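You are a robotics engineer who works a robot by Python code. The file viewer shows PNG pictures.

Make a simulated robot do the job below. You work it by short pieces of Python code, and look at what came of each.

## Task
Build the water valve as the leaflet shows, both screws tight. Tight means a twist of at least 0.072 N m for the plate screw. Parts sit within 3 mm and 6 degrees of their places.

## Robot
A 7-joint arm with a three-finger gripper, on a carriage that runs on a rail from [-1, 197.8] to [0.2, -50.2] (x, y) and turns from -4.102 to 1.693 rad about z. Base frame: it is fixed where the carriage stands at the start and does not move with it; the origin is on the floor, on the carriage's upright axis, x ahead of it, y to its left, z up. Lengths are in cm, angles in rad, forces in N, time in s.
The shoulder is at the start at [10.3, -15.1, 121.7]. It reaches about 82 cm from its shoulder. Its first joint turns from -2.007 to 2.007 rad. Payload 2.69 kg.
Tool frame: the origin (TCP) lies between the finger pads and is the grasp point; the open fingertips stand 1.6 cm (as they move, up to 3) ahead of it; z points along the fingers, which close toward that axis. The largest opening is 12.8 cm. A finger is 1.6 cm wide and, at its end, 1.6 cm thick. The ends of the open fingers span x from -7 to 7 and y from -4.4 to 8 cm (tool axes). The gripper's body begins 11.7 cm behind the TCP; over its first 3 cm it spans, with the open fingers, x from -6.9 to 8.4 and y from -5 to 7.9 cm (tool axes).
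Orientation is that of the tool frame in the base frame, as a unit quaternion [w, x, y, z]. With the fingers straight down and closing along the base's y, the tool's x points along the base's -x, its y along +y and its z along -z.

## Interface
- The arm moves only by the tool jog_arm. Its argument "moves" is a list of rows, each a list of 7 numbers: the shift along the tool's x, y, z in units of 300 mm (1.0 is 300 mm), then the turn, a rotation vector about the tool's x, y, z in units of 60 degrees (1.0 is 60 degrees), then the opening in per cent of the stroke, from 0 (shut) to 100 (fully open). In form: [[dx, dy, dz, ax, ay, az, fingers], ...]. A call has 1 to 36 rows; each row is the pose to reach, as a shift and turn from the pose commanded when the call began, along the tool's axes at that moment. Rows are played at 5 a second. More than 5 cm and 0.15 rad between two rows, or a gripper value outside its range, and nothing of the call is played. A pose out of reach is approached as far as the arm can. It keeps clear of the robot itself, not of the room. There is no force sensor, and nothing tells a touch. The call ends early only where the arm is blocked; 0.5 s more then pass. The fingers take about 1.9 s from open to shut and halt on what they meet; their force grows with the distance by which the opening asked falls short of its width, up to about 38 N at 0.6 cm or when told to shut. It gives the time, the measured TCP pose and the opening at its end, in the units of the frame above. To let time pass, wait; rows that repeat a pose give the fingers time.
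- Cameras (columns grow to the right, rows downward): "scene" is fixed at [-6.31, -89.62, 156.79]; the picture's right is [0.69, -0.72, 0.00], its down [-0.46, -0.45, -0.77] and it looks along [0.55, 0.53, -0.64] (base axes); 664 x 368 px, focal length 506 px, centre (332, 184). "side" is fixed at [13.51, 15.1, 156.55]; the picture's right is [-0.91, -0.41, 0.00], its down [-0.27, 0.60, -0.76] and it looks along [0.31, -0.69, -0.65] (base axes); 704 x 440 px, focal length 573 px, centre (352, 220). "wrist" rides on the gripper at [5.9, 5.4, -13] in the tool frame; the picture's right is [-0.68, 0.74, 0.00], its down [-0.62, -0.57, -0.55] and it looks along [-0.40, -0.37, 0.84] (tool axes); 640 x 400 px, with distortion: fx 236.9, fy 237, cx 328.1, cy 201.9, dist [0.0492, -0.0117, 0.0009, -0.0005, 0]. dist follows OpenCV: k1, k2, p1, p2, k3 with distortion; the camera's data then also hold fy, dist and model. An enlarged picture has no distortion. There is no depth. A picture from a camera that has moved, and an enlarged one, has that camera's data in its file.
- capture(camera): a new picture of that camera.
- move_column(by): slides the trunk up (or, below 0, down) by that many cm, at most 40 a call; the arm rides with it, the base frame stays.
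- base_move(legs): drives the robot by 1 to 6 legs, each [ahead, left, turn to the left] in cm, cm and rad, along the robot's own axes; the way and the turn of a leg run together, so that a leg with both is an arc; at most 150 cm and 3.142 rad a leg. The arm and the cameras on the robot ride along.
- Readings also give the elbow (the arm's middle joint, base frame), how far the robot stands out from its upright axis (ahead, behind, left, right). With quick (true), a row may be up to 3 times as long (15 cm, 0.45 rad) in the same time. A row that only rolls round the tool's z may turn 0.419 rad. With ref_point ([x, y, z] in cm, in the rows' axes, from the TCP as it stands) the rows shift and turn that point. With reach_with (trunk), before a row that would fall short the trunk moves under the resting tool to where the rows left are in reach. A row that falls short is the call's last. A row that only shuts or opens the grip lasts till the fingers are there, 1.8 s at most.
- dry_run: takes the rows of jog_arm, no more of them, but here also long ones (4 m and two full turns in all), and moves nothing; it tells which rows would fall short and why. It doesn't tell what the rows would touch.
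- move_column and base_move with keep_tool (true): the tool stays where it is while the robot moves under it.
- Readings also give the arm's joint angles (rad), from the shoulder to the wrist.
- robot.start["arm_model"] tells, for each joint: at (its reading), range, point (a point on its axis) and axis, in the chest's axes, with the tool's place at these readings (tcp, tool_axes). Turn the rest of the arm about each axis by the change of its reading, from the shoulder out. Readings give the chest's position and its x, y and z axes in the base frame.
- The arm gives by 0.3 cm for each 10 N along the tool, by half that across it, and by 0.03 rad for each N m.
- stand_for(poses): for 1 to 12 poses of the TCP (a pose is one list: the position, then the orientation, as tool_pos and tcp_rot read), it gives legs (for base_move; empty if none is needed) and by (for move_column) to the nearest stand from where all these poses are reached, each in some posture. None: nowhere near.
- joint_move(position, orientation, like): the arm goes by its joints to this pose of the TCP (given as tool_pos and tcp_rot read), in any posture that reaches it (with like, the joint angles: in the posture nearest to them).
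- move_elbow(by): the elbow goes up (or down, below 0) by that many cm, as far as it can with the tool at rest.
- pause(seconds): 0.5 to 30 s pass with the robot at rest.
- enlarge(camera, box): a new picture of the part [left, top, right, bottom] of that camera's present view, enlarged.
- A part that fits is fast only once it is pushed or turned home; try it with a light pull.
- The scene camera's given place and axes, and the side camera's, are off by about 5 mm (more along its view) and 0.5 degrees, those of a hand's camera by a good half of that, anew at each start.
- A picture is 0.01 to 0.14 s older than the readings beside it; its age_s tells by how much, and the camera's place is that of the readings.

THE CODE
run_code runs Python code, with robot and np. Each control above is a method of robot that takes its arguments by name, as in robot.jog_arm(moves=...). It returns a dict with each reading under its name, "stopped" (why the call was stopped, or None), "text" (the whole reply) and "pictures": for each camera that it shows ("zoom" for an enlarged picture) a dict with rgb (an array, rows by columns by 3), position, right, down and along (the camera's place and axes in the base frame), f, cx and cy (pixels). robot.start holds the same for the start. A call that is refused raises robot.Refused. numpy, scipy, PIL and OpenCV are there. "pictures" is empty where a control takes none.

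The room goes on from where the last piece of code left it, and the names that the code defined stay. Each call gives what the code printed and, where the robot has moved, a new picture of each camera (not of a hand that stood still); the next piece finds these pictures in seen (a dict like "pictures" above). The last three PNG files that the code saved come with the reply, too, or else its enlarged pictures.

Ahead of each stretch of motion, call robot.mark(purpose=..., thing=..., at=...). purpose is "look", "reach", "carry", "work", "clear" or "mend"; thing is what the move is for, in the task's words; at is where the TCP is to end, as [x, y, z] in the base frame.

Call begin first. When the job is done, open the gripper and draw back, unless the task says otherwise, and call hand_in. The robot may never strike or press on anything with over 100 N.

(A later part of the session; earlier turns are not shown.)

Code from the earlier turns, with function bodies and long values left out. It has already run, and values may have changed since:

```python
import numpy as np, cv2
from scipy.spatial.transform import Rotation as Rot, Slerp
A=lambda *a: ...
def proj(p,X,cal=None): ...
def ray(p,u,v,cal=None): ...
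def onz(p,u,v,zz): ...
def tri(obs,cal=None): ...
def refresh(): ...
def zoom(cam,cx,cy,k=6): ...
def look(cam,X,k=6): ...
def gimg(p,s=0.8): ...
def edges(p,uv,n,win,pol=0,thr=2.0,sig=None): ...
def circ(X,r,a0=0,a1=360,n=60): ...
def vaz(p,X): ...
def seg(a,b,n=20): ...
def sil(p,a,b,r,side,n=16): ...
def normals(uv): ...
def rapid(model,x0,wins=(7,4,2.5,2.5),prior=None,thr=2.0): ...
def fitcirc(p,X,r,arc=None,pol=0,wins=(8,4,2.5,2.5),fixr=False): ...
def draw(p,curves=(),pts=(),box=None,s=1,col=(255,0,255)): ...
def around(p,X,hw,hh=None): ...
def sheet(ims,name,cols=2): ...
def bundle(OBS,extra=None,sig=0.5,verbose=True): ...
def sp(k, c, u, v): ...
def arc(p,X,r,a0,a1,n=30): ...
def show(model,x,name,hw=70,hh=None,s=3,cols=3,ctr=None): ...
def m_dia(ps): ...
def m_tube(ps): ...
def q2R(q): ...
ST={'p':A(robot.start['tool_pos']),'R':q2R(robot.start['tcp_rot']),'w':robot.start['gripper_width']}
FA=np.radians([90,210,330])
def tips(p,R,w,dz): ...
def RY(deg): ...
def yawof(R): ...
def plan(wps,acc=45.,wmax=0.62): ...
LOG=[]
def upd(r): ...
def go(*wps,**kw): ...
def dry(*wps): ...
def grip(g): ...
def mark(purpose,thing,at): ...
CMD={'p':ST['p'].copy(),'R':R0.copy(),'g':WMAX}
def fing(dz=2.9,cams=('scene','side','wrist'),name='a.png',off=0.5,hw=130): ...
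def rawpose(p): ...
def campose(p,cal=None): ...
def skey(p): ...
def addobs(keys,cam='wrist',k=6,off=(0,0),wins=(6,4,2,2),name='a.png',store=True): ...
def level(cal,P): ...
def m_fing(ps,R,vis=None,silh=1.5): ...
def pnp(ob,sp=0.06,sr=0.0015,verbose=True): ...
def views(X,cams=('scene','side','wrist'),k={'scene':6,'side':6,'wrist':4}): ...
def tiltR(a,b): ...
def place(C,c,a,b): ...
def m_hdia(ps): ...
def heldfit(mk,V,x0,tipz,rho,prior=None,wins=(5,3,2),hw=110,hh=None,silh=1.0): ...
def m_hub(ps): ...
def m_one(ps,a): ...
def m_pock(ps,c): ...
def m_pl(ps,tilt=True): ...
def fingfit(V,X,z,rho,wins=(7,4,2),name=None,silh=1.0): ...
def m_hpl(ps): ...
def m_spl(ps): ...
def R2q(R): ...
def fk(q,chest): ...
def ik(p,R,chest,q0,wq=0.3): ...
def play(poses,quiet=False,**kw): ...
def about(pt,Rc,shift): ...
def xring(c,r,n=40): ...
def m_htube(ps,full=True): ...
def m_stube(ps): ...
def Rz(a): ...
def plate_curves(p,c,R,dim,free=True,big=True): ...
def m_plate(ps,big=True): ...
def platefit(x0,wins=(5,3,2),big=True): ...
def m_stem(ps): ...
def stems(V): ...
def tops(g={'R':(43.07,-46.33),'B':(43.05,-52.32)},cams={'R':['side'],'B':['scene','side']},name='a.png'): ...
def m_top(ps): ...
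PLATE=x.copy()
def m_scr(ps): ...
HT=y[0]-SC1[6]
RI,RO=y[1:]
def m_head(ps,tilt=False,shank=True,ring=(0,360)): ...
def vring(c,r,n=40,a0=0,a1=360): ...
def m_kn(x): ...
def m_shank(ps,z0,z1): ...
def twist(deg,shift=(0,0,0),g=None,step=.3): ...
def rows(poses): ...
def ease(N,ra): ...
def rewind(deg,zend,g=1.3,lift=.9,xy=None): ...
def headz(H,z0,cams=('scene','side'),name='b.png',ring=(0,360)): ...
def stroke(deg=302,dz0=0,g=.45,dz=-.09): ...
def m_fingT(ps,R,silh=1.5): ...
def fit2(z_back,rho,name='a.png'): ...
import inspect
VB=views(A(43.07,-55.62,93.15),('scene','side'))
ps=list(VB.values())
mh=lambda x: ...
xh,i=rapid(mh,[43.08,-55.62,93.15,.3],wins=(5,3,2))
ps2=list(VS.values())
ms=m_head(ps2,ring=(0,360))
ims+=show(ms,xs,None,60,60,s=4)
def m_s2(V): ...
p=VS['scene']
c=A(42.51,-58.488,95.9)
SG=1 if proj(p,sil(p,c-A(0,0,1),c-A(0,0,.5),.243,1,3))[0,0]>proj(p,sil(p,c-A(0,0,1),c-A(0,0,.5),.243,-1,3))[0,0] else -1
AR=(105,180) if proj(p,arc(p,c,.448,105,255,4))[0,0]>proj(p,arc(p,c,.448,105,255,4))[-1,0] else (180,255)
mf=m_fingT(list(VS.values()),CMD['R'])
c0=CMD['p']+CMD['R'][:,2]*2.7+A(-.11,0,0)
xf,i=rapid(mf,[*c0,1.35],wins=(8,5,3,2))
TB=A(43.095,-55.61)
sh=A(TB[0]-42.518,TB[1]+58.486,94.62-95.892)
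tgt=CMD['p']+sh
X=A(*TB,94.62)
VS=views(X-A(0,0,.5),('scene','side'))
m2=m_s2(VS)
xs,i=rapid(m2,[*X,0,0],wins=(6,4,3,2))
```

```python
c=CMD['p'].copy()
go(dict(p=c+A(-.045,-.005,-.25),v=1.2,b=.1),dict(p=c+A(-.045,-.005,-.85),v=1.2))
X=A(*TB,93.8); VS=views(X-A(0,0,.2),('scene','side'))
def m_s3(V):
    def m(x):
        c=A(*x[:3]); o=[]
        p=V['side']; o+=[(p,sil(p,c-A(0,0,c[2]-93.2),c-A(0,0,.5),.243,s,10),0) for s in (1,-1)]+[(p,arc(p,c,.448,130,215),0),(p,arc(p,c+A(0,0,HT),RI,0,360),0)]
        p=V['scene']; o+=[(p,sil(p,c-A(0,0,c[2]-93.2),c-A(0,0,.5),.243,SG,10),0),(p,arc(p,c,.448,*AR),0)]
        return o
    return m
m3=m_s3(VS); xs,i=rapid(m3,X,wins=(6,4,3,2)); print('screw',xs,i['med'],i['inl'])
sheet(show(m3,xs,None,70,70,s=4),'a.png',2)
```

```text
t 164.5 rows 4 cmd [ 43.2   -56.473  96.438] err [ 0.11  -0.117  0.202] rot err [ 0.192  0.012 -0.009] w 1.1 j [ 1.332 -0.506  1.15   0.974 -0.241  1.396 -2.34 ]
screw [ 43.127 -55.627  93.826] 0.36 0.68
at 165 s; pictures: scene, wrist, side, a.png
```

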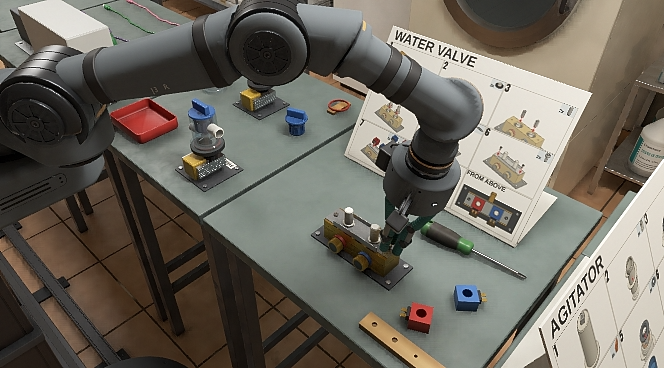

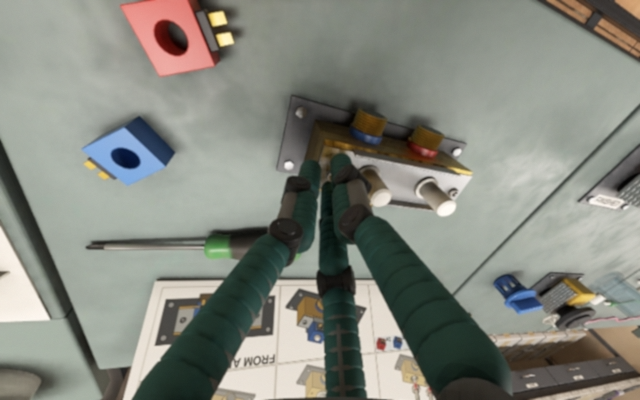

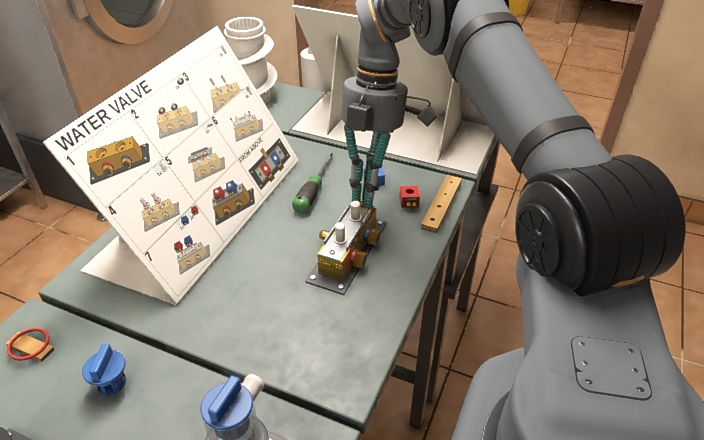

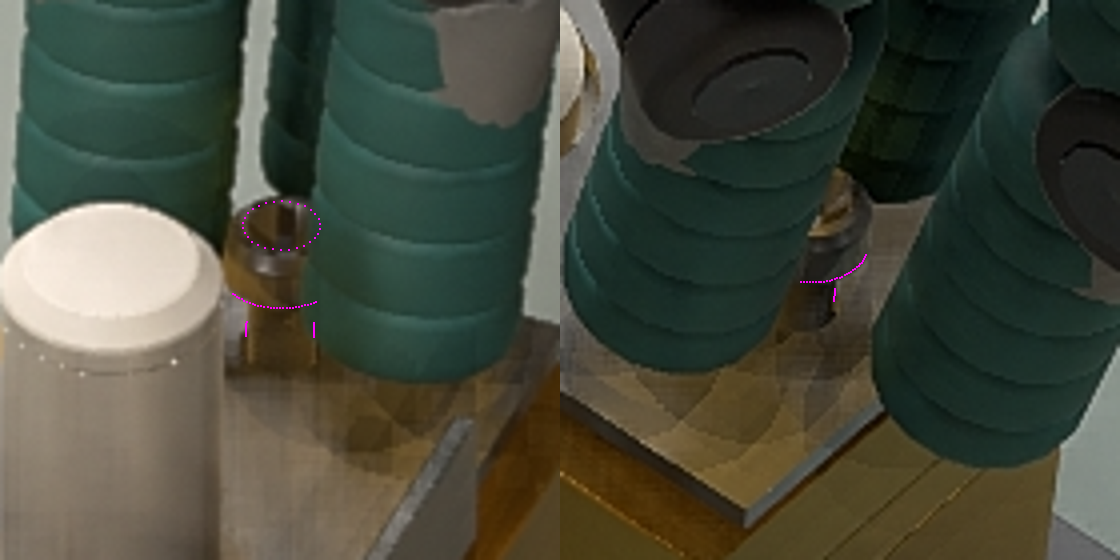

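```python
c=CMD['p'].copy()
go(dict(p=c+A(-.06,.01,-.08),v=1.,b=.03),dict(p=c+A(-.06,.01,-.34),v=1.))
X=A(*TB,93.5); VS=views(X-A(0,0,.0),('scene','side'))
def m_s4(V):
    def m(x):
        c=A(*x[:3]); o=[]
        p=V['side']; o+=[(p,arc(p,c,.448,130,215),0),(p,arc(p,c+A(0,0,HT),RI,0,360),0),(p,arc(p,c+A(0,0,HT),RO,-60,60),0)]
        p=V['scene']; o+=[(p,arc(p,c,.448,*AR),0),(p,sil(p,c+A(0,0,.05),c+A(0,0,.25),.448,SG,6),0)]
        return o
    return m
m3=m_s4(VS); xs,i=rapid(m3,X,wins=(5,3,2),prior=[.05,.05,1]); print('screw',xs,i['med'],i['inl'])
sheet(show(m3,xs,None,70,70,s=4),'a.png',2)
```

```text
t 165.2 rows 2 cmd [ 43.14  -56.463  96.098] err [ 0.17  -0.097  0.082] rot err [ 0.192  0.012 -0.009] w 1.1 j [ 1.333 -0.51   1.155  0.977 -0.236  1.384 -2.337]
screw [ 43.149 -55.609  93.424] 0.86 0.47
at 165 s; pictures: scene, wrist, side, a.png
```

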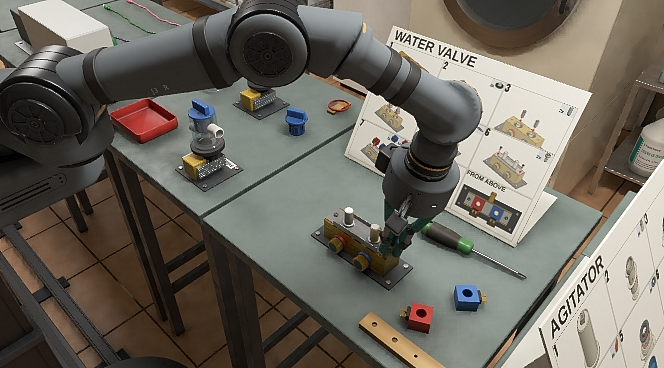

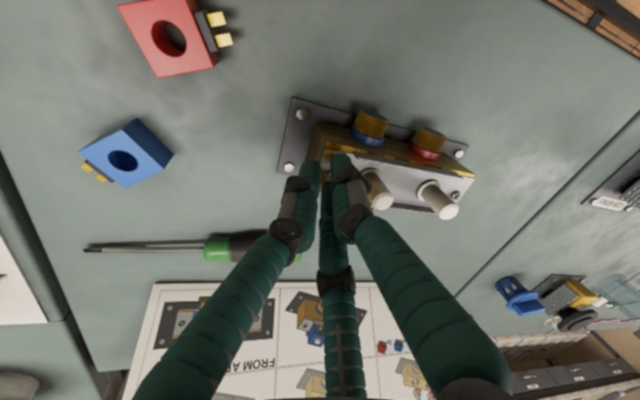

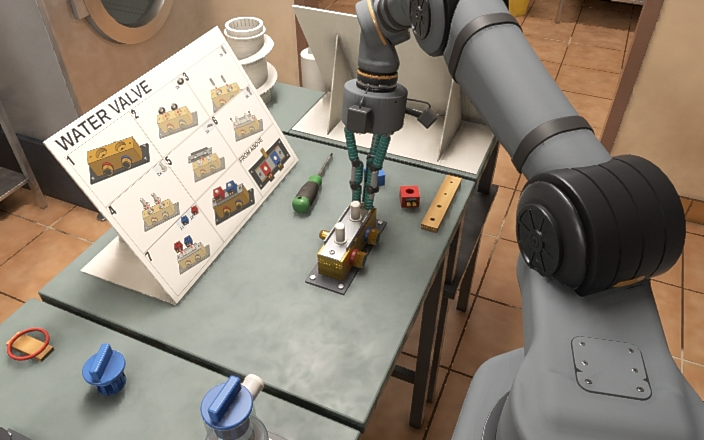

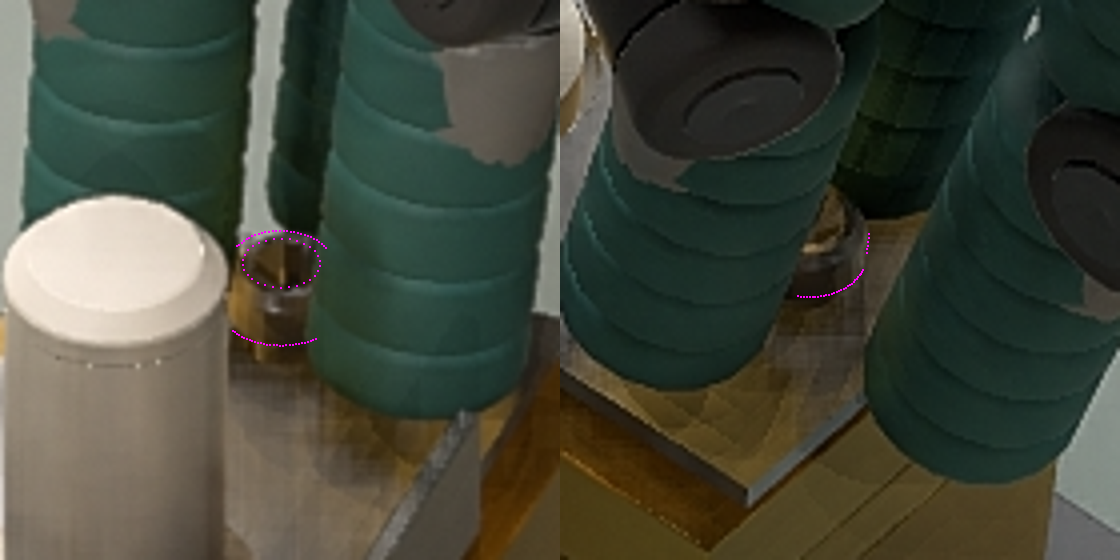

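```python
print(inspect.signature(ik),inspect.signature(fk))
ch=A(ST['r']['chest position'])
for yw in (150,120,98,90,60):
    try:
        r=ik(A(43.19,-55.62,96.15),RY(yw),ch,ST['j']); print(yw,r)
    except Exception as e: print(e)
for l in LOG[-40:]: print(l[0],l[1],round(yawof(l[2]),1),l[3],l[6],l[7][6])
```

```text
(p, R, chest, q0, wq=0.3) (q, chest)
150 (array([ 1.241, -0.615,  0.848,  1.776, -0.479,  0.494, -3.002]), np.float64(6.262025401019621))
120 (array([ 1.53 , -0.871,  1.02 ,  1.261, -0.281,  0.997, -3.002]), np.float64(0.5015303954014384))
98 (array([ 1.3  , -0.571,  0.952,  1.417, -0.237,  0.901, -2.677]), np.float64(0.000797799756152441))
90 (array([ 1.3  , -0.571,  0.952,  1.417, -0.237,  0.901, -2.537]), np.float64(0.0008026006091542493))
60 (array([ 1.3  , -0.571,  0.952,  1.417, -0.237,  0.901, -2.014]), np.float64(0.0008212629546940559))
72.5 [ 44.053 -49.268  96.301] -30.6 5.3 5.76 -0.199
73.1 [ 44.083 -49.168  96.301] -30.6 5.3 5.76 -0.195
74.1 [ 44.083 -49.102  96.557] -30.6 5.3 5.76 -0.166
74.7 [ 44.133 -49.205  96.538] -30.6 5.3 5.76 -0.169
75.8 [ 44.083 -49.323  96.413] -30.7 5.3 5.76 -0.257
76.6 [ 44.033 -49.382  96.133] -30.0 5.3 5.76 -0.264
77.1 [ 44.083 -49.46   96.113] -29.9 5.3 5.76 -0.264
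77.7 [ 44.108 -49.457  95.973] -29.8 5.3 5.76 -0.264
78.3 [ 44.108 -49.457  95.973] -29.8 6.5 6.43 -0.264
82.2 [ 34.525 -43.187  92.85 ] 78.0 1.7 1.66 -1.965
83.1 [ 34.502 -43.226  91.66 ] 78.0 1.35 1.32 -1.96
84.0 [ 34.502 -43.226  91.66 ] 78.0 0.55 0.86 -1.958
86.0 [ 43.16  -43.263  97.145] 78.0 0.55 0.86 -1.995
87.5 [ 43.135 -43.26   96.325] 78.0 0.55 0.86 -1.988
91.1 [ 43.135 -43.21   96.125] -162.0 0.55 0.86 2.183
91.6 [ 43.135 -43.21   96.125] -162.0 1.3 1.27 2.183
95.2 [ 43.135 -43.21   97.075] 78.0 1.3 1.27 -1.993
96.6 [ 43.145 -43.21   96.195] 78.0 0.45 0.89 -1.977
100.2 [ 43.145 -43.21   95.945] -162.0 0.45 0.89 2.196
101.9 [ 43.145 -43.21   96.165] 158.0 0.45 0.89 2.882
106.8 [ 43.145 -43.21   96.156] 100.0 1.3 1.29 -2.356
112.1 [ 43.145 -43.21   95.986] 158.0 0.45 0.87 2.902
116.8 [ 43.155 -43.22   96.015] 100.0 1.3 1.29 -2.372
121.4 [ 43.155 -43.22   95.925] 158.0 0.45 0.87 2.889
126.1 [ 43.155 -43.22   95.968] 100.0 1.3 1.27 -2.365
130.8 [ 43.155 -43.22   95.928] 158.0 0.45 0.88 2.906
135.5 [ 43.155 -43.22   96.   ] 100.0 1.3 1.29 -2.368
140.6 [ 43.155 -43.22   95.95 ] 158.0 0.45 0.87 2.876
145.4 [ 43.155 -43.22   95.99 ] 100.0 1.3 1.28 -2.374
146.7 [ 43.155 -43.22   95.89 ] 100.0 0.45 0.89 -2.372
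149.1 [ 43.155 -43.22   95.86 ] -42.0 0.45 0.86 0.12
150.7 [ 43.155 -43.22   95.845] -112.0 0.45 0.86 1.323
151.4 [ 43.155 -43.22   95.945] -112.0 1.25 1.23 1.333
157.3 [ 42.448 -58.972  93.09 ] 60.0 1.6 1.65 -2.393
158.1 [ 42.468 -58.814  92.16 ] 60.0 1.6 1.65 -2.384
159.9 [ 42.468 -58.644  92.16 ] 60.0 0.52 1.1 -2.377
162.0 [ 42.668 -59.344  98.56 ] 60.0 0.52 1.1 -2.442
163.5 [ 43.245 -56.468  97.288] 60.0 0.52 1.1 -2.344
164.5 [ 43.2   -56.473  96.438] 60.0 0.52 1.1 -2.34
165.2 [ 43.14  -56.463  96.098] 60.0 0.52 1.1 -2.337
at 165 s; pictures: none, as the robot has not moved
```

```python
CB=A(43.2,-55.62)
mark('reach','second screw',A(*CB,96.2))
c=CMD['p'].copy(); R=CMD['R']
ps=[(c+A(0,0,.03),R,1.4),(c+A(0,0,.5),R,1.4)]
R1=RY(95); rv=Rot.from_matrix(R1@R.T).as_rotvec()
rim0=c+R[:,2]*2.7; rim1=A(*CB,97.2-2.7)
for k,hz in zip(ease(7,.3),(.93,1.05,1.05,1.05,1.05,1.05,1.05)):
    Rk=Rot.from_rotvec(rv*k).as_matrix()@R; rim=rim0+(rim1-rim0)*k; rim[2]=rim0[2]+hz
    ps.append((rim-Rk[:,2]*2.7,Rk,1.4))
top=ps[-1][0][2]
ps+=[(A(*CB,top+(96.2-top)*k),R1,1.4) for k in (.35,.8,1)]
for q in ps: print(q[0],round(yawof(q[1]),1))
play(ps)
y=headz(A(43.09,-55.615,93.08),93.46)
V=views(A(43.09,-55.615,94),('scene','side')); xf=fingfit(V,A(43.09,-55.615),93.48,1.5,name='a.png')
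```

```text
[ 43.14  -56.463  96.128] 60.0
[ 43.14  -56.463  96.598] 60.0
[ 43.15  -56.423  97.034] 61.7
[ 43.178 -56.302  97.169] 66.8
[ 43.205 -56.13   97.185] 74.0
[ 43.218 -55.956  97.198] 81.1
[ 43.215 -55.783  97.205] 88.2
[ 43.205 -55.66   97.207] 93.3
[ 43.2   -55.62   97.207] 95.0
[ 43.2   -55.62   96.855] 95.0
[ 43.2   -55.62   96.401] 95.0
[ 43.2  -55.62  96.2 ] 95.0
t 168.1 rows 12 cmd [ 43.2  -55.62  96.2 ] err [ 0.11 -0.04  0.19] rot err [ 0.239  0.092 -0.056] w 1.37 j [ 1.504 -0.827  1.019  1.244 -0.272  1.031 -2.615]
head underside [ 43.089 -55.623  93.432] 0.41 0.53
fingers [ 43.107 -55.635  93.492   1.505   0.004] 0.22 0.71 vs cmd [-0.093 -0.015 -2.708]
at 168 s; pictures: scene, wrist, side, b.png, a.png
```

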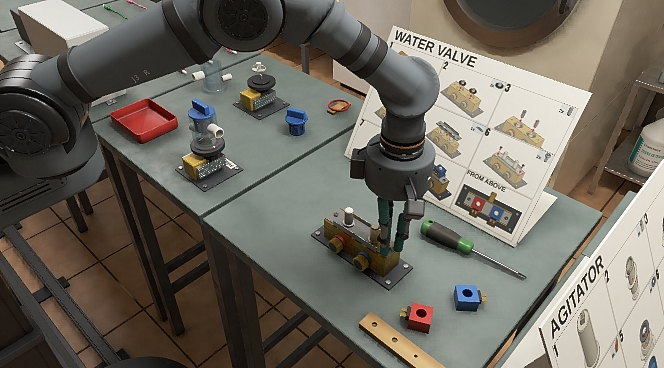

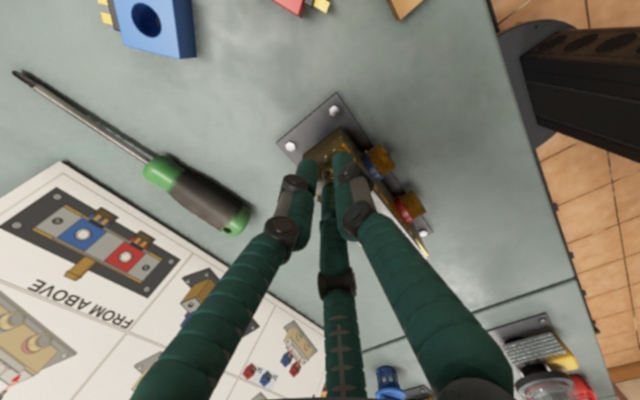

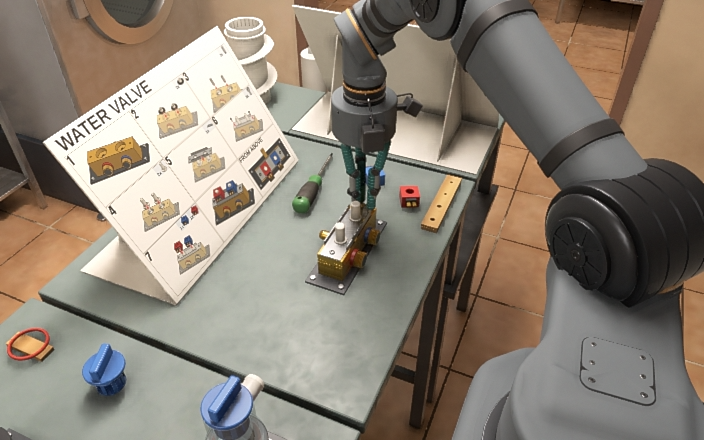

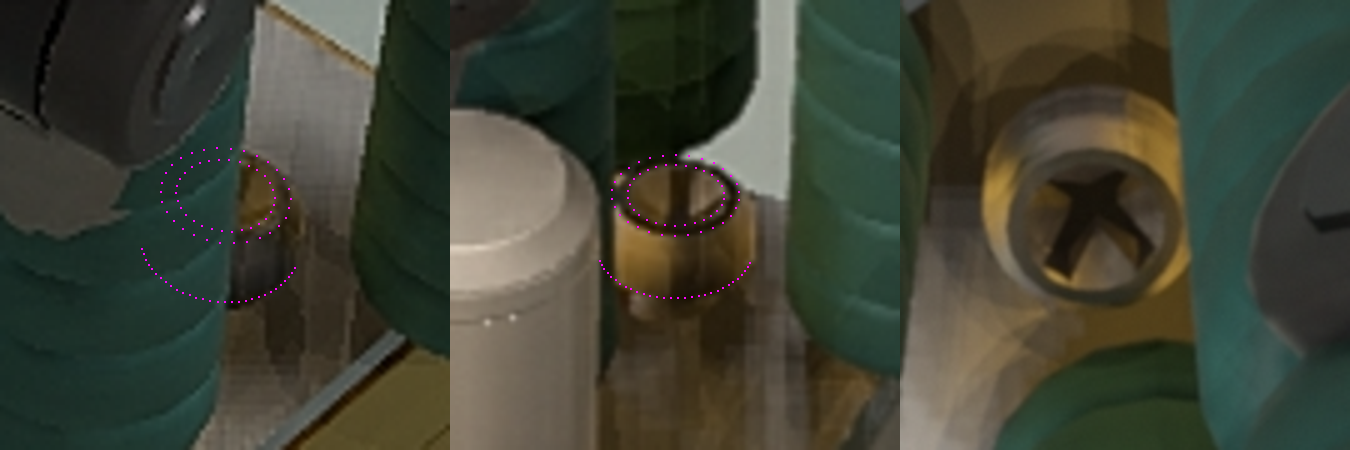

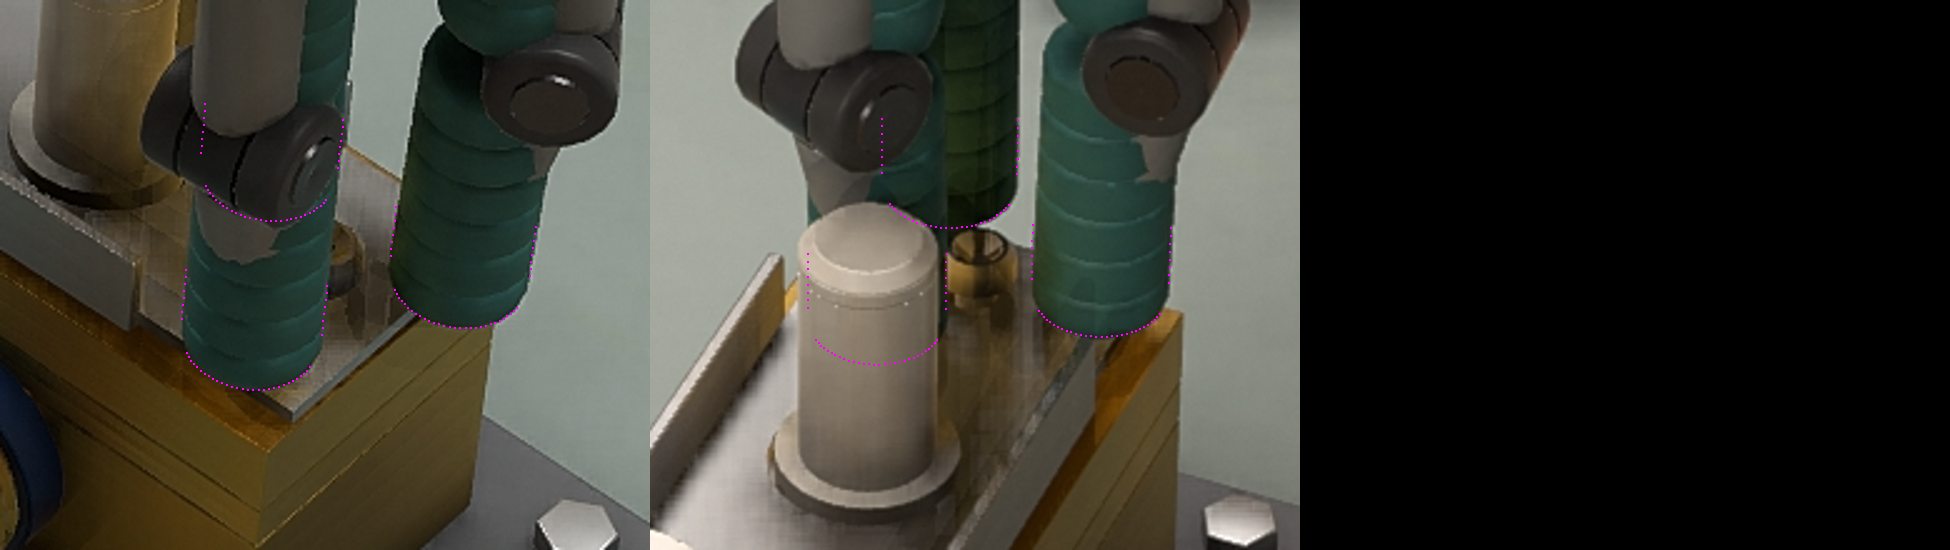

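```python
mark('work','second screw',A(*CB,96.0))
CB=A(43.19,-55.615)
ps=stroke(310,dz0=-.04,g=.45,dz=-.16)
play(ps)
H2=A(43.085,-55.62,93.08)
y=headz(H2,93.37)
```

```text
t 172.8 rows 20 cmd [ 43.2  -55.62  96.  ] err [ 0.03 -0.03  0.09] rot err [-0.109  0.034 -0.385] w 0.91 j [ 1.454 -0.766  0.993  1.307 -0.262  0.979  2.812]
head underside [ 43.109 -55.516  93.329] 0.6 0.28
at 173 s; pictures: scene, wrist, side, b.png
```

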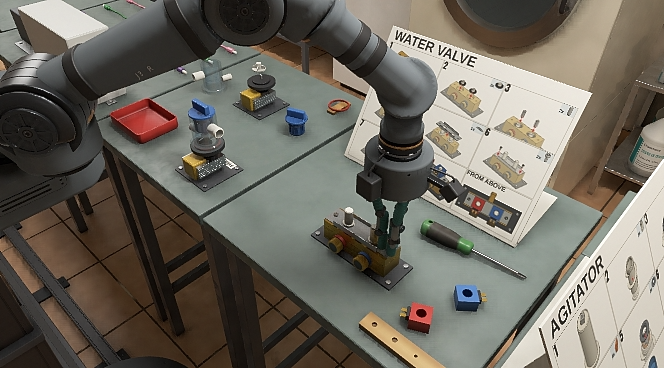

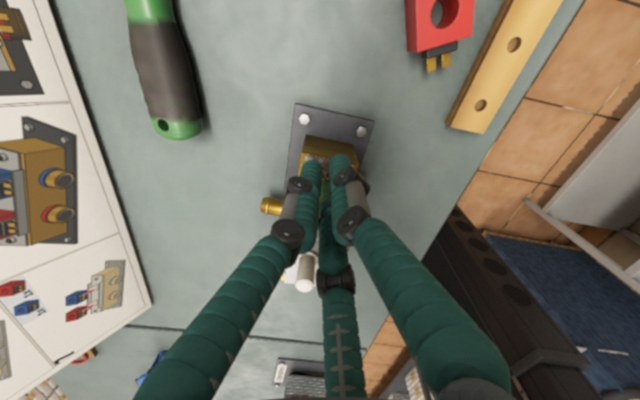

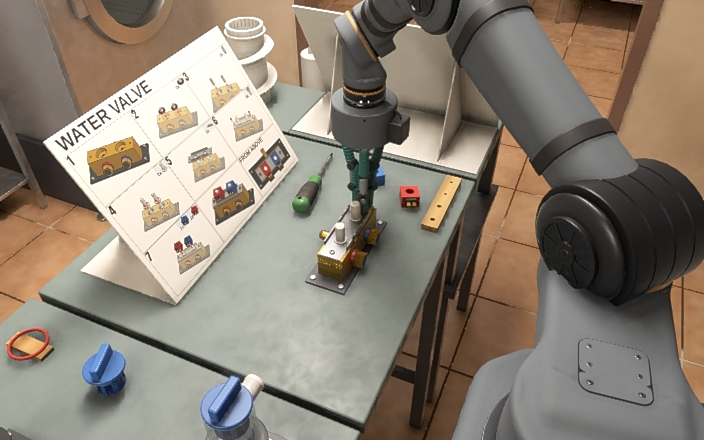

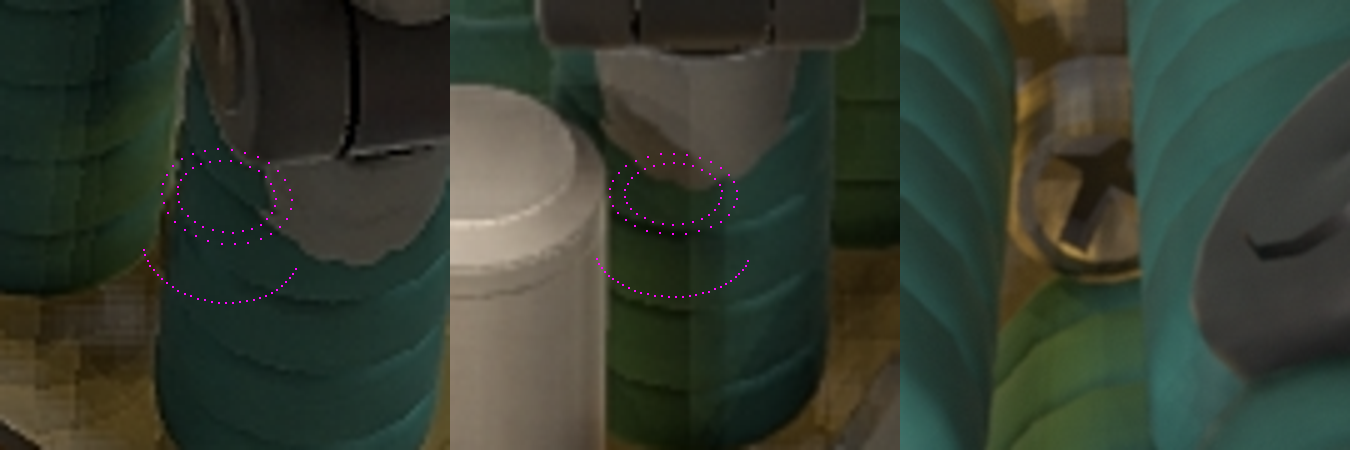

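```python
def rewind2(deg,zend,relief=.07,**kw):
    c=CMD['p'].copy(); g0=CMD['g']; CMD['p']=c+A(0,0,relief)
    try: ps=rewind(deg,zend,**kw)
    finally: CMD['p']=c
    return [(c+A(0,0,relief),CMD['R'],g0)]+ps
play(rewind2(310,96.1,xy=CB))
y=headz(H2,93.35)
```

```text
t 177.8 rows 23 cmd [ 43.19  -55.615  96.1  ] err [0.02  0.005 0.18 ] rot err [0.317 0.176 0.106] w 1.28 j [ 1.517 -0.841  1.025  1.236 -0.272  1.035 -2.615]
head underside [ 43.086 -55.614  93.36 ] 0.44 0.52
at 178 s; pictures: scene, wrist, side, b.png
```

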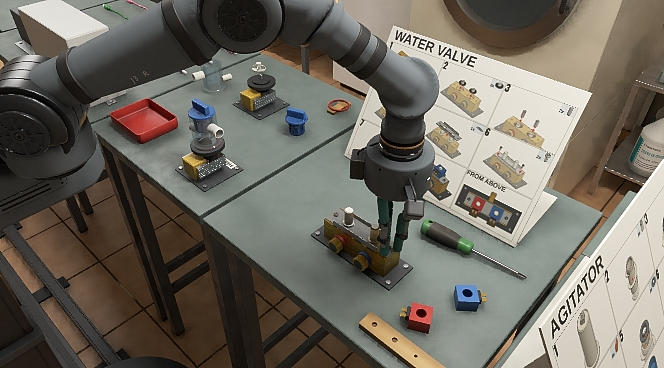

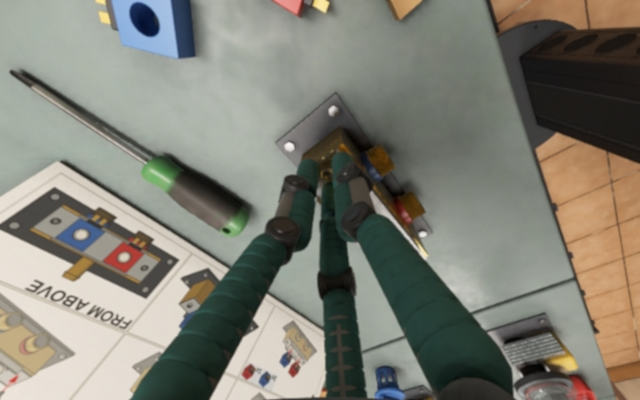

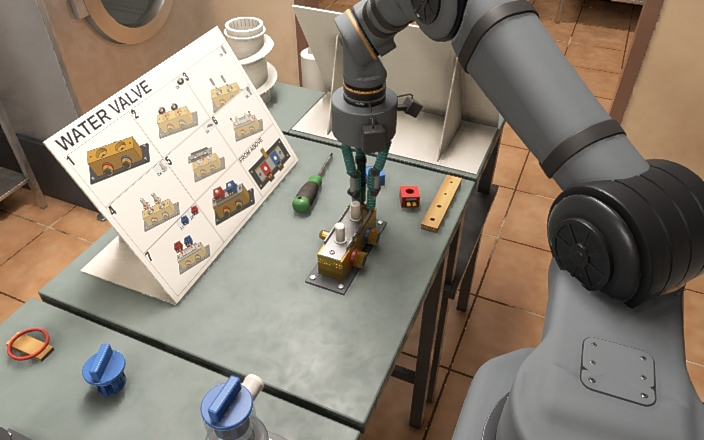

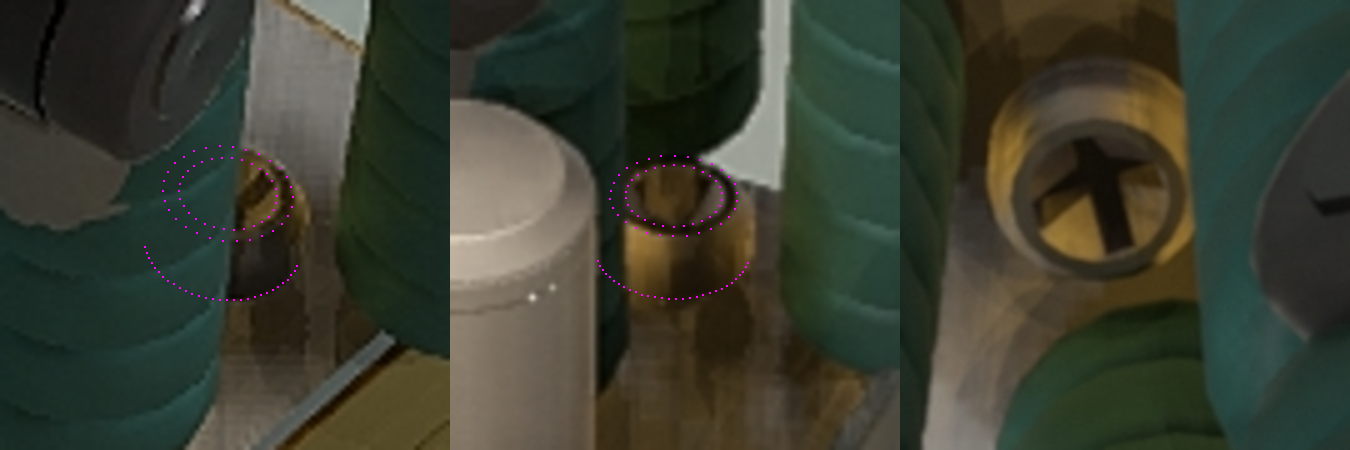

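```python
play(stroke(310,g=.45,dz=-.08)+[],quiet=True)
play(rewind2(310,96.08,relief=.05,xy=CB),quiet=True)
y=headz(H2,93.29,name='a.png')
play(stroke(310,g=.45,dz=-.07),quiet=True)
play(rewind2(310,96.08,relief=.06,xy=CB))
y=headz(H2,93.22)
```

```text
head underside [ 43.083 -55.61   93.304] 0.42 0.53
t 197.7 rows 23 cmd [ 43.19  -55.615  96.08 ] err [ 0.08  -0.175  0.15 ] rot err [0.155 0.169 0.106] w 1.29 j [ 1.525 -0.853  1.03   1.229 -0.278  1.035 -2.608]
head underside [ 43.096 -55.617  93.23 ] 0.46 0.56
at 198 s; pictures: scene, wrist, side, a.png, b.png
```

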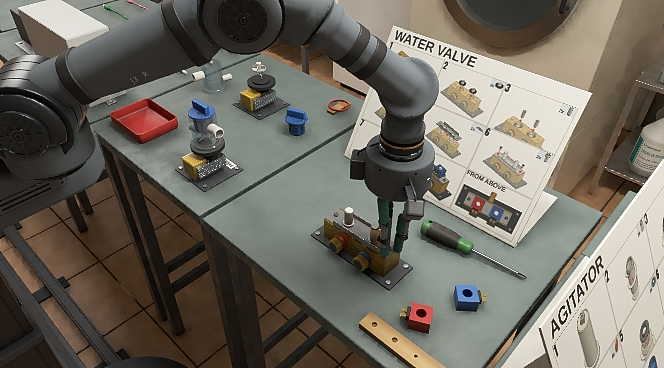

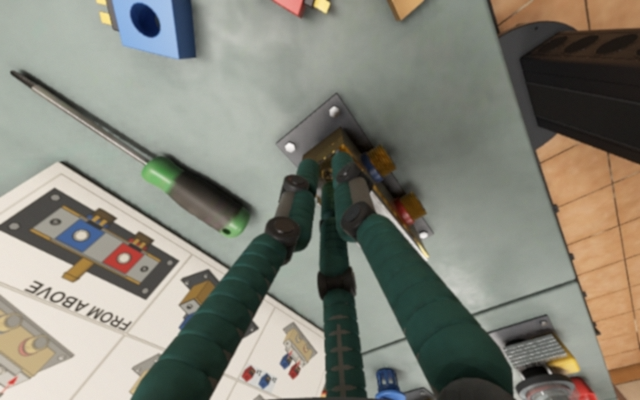

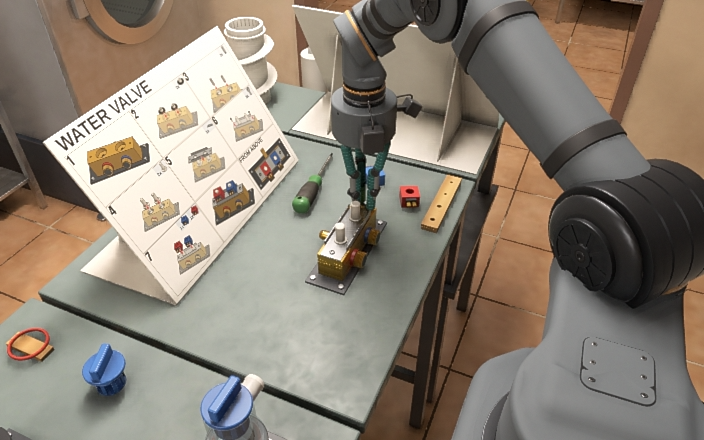

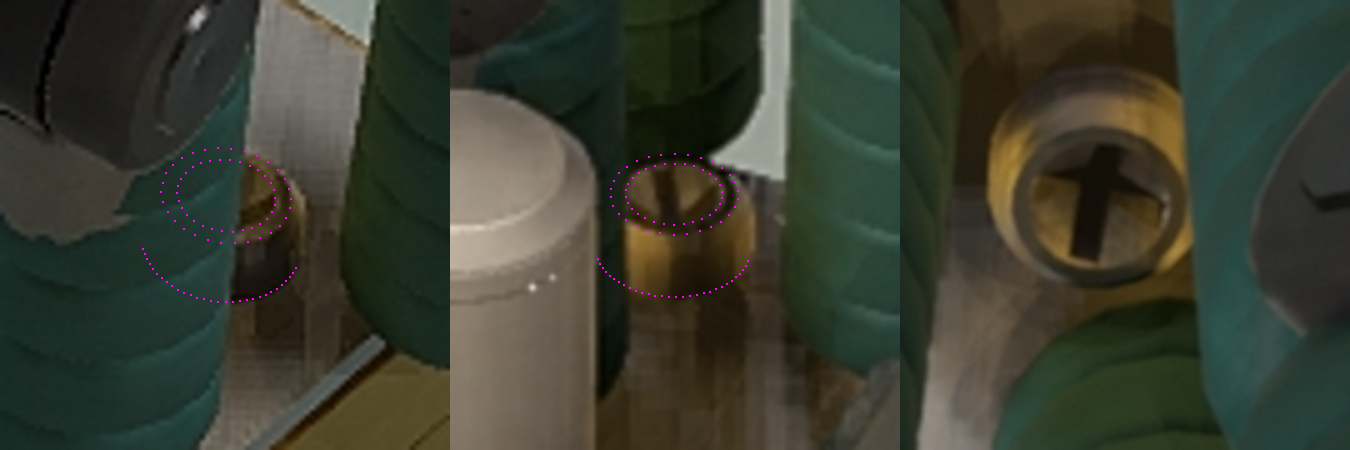

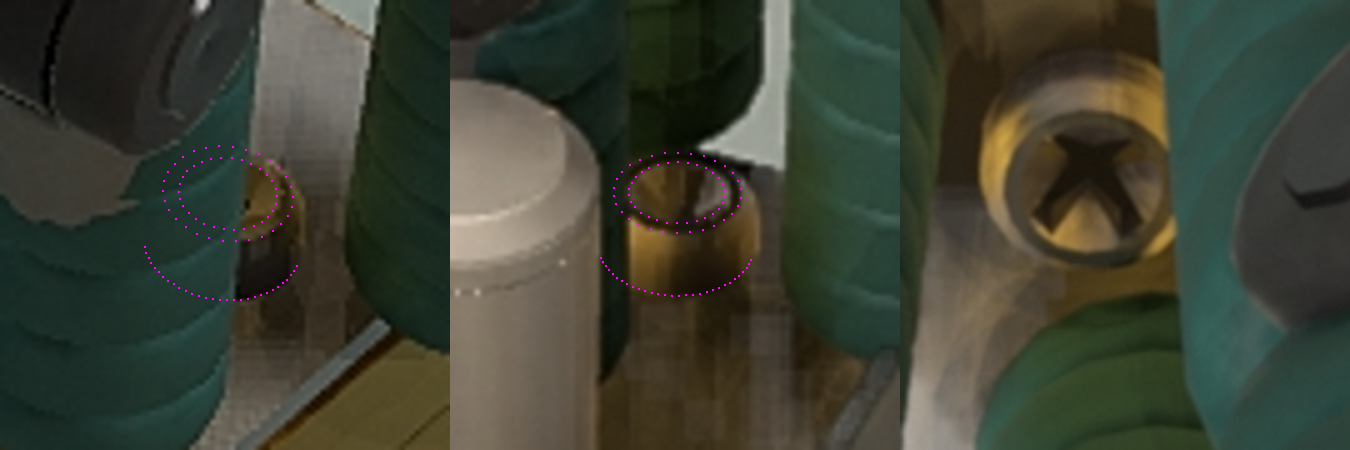

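```python
def cross(H,u,k=6,n=240,half=.6):
    """head top rectified in the tool's frame (tool x to the right)"""
    pw=look('wrist',H+A(0,0,.6),k); R=CMD['R']; g=np.linspace(-half,half,n); U,Vv=np.meshgrid(g,g)
    X=A(H[0],H[1],u+HT)+U.reshape(-1,1)*R[:,0]+Vv.reshape(-1,1)*R[:,1]; uv=proj(pw,X).astype(np.float32)
    return cv2.remap(pw['rgb'],uv[:,0].reshape(n,n),uv[:,1].reshape(n,n),cv2.INTER_CUBIC)
import cv2
from PIL import Image
c0=cross(H2,93.23)
play(stroke(310,g=.45,dz=-.07),quiet=True)
c1=cross(H2,93.16)
play(rewind2(310,96.05,relief=.06,xy=CB))
y=headz(H2,93.16); c2=cross(H2,93.16)
Image.fromarray(np.hstack([c0,c1,c2])).resize((1440,480)).save('a.png')
```

```text
t 207.5 rows 23 cmd [ 43.19  -55.615  96.05 ] err [ 0.11  -0.155  0.16 ] rot err [0.162 0.007 0.106] w 1.23 j [ 1.503 -0.824  1.016  1.25  -0.269  1.028 -2.618]
head underside [ 43.088 -55.616  93.163] 0.5 0.57
at 208 s; pictures: scene, wrist, side, b.png, a.png
```

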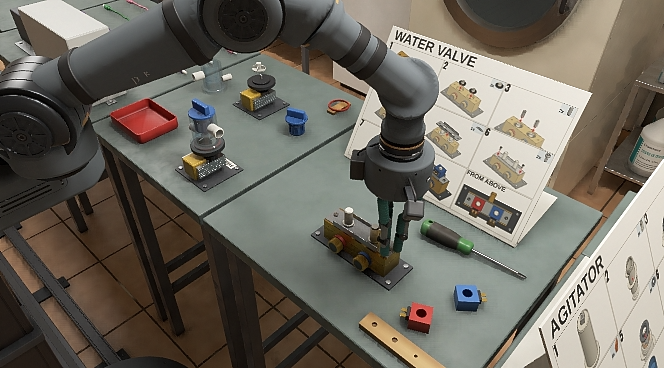

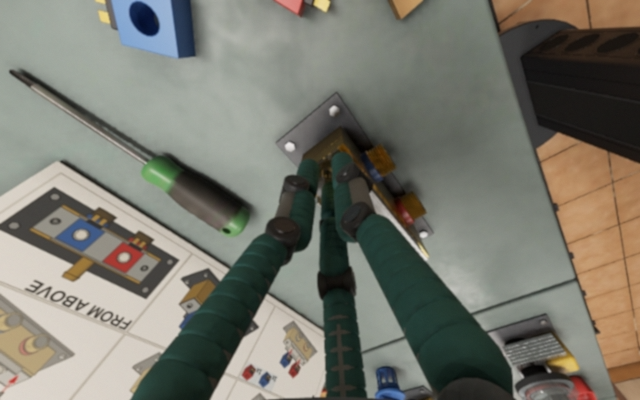

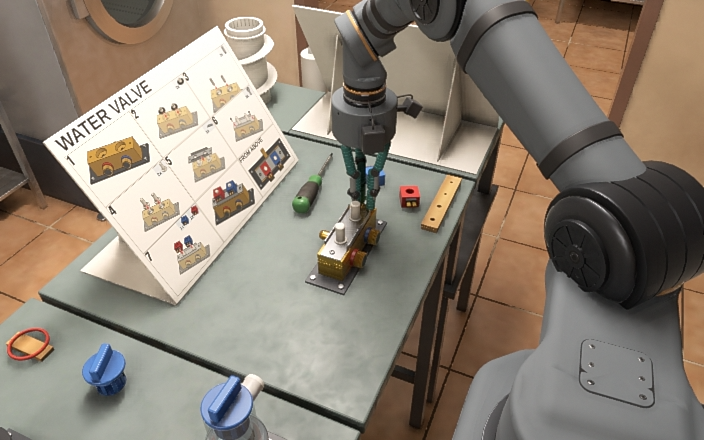

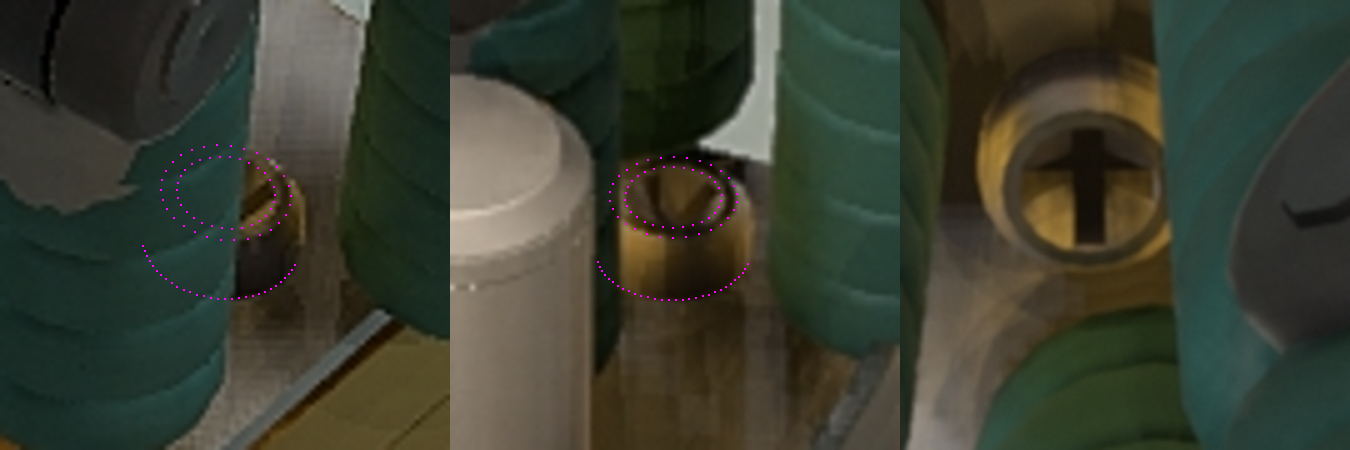

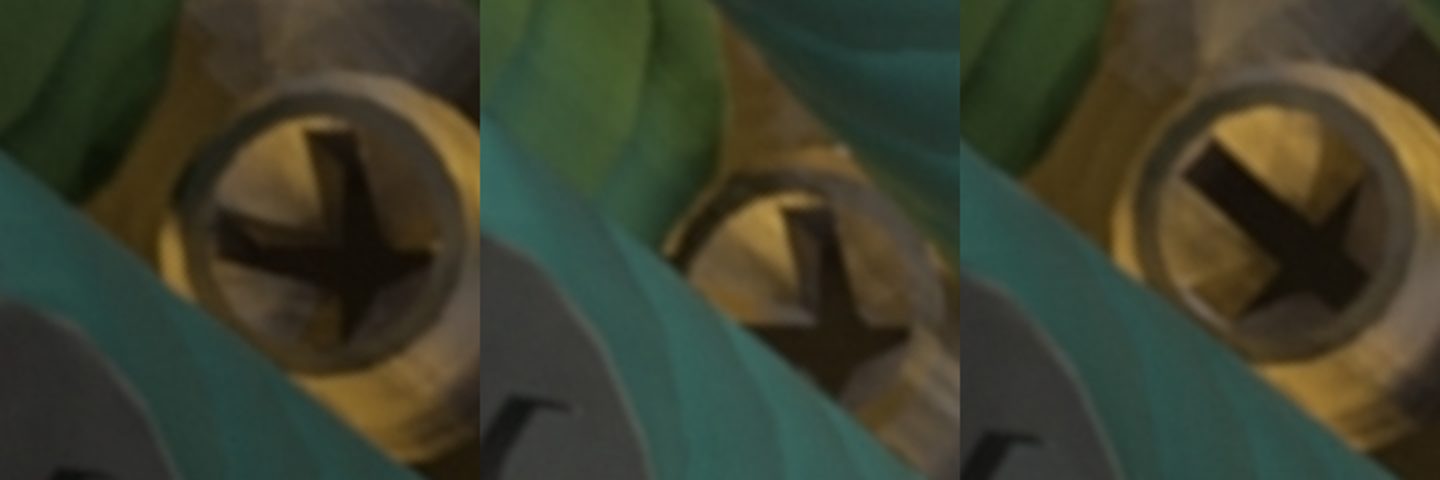

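```python
c0=cross(H2,93.16)
play(stroke(137,g=.45,dz=-.035))   # to yaw -42, where both fixed cameras see between the fingers
c1=cross(H2,93.13); y=headz(H2,93.13)
Image.fromarray(np.hstack([c0,c1])).resize((960,480)).save('a.png')
```

```text
t 210.6 rows 11 cmd [ 43.19  -55.615  96.015] err [ 0.08  -0.065 -0.025] rot err [0.148 0.066 0.164] w 0.9 j [ 1.511 -0.836  1.023  1.243 -0.274  1.028 -0.22 ]
head underside [ 43.099 -55.617  93.127] 0.41 0.53
at 211 s; pictures: scene, wrist, side, b.png, a.png
```

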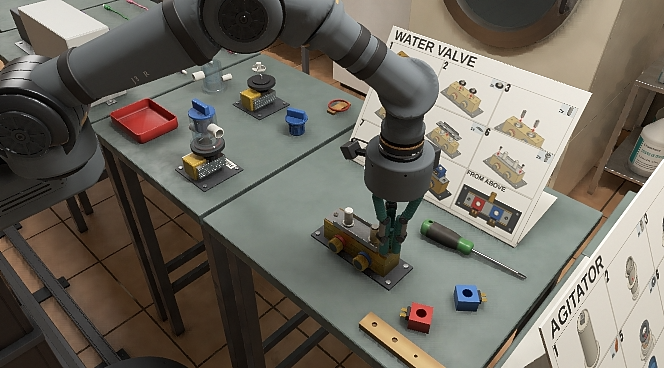

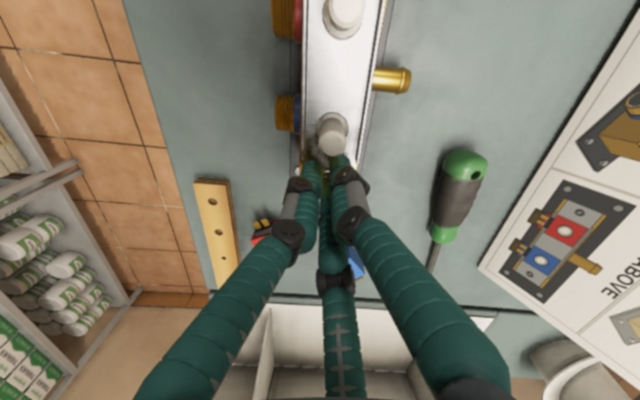

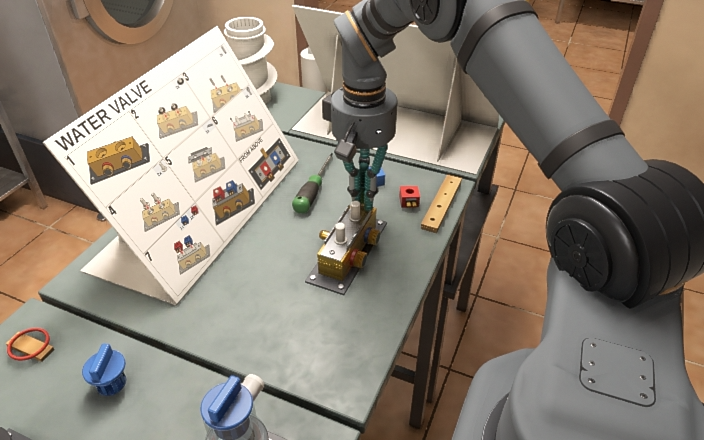

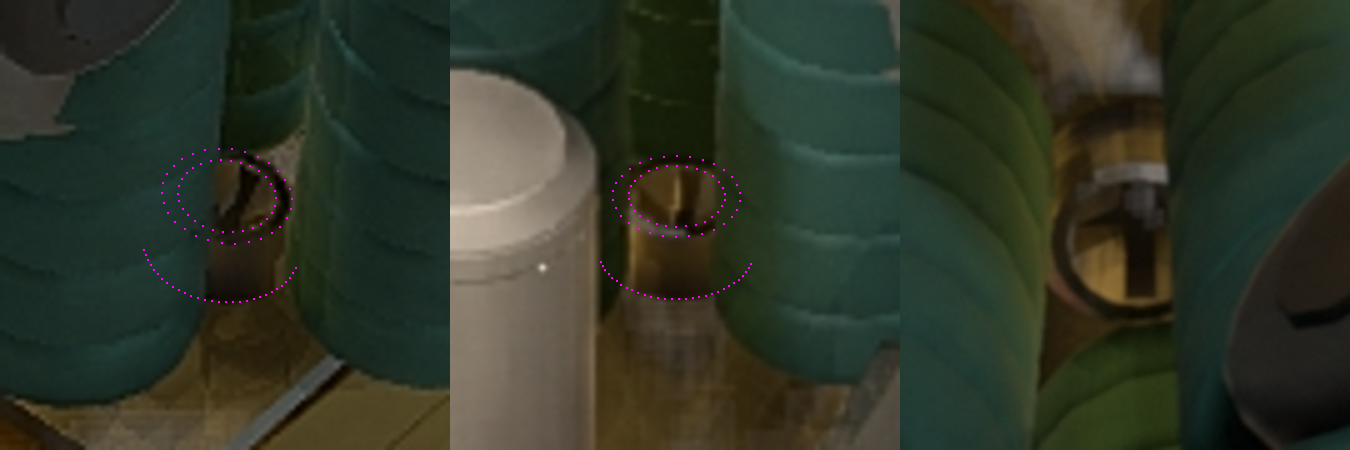

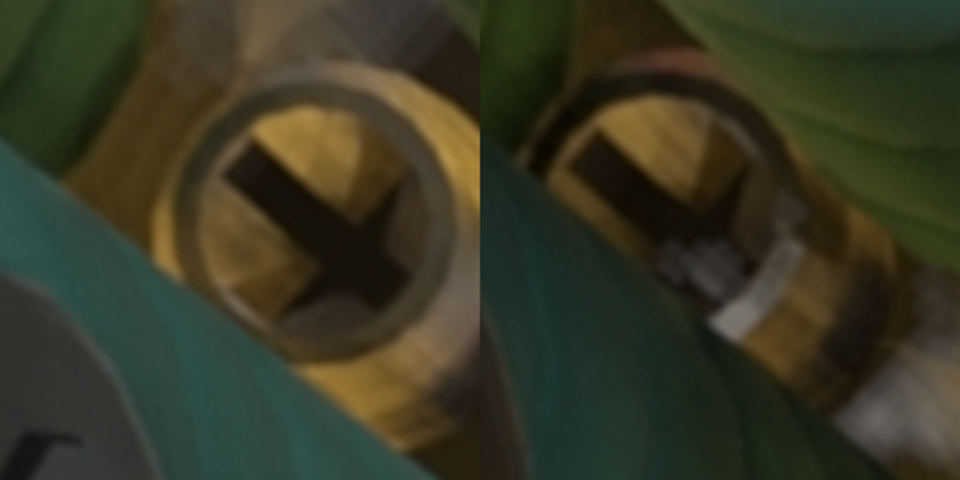

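```python
play(twist(173,shift=(0,0,-.04),step=.34))
c1=cross(H2,93.09)
Image.fromarray(np.hstack([c0,c1])).resize((960,480)).save('c.png')
y1=headz(A(43.03,-43.223,93.08),93.055,name='b.png')
xp,Vp=platefit(PLATE,big=False)
```

```text
t 213.3 rows 11 cmd [ 43.19  -55.615  95.975] err [ 0.07  -0.045 -0.015] rot err [-0.034 -0.109 -0.022] w 0.9 j [ 1.47  -0.784  0.998  1.288 -0.265  1.     2.803]
head underside [ 43.035 -43.223  93.057] 0.26 0.87
plate [ 42.955 -49.377  93.109] [-0.52   0.115  0.297] 0.35 0.64
 big holes [ 42.94  -46.377  93.082] [ 42.971 -52.377  93.136]
 screw holes off [-0.106  0.046  0.228] [-0.095  0.046  0.34 ]
at 213 s; pictures: scene, wrist, side, c.png, b.png, a.png
```

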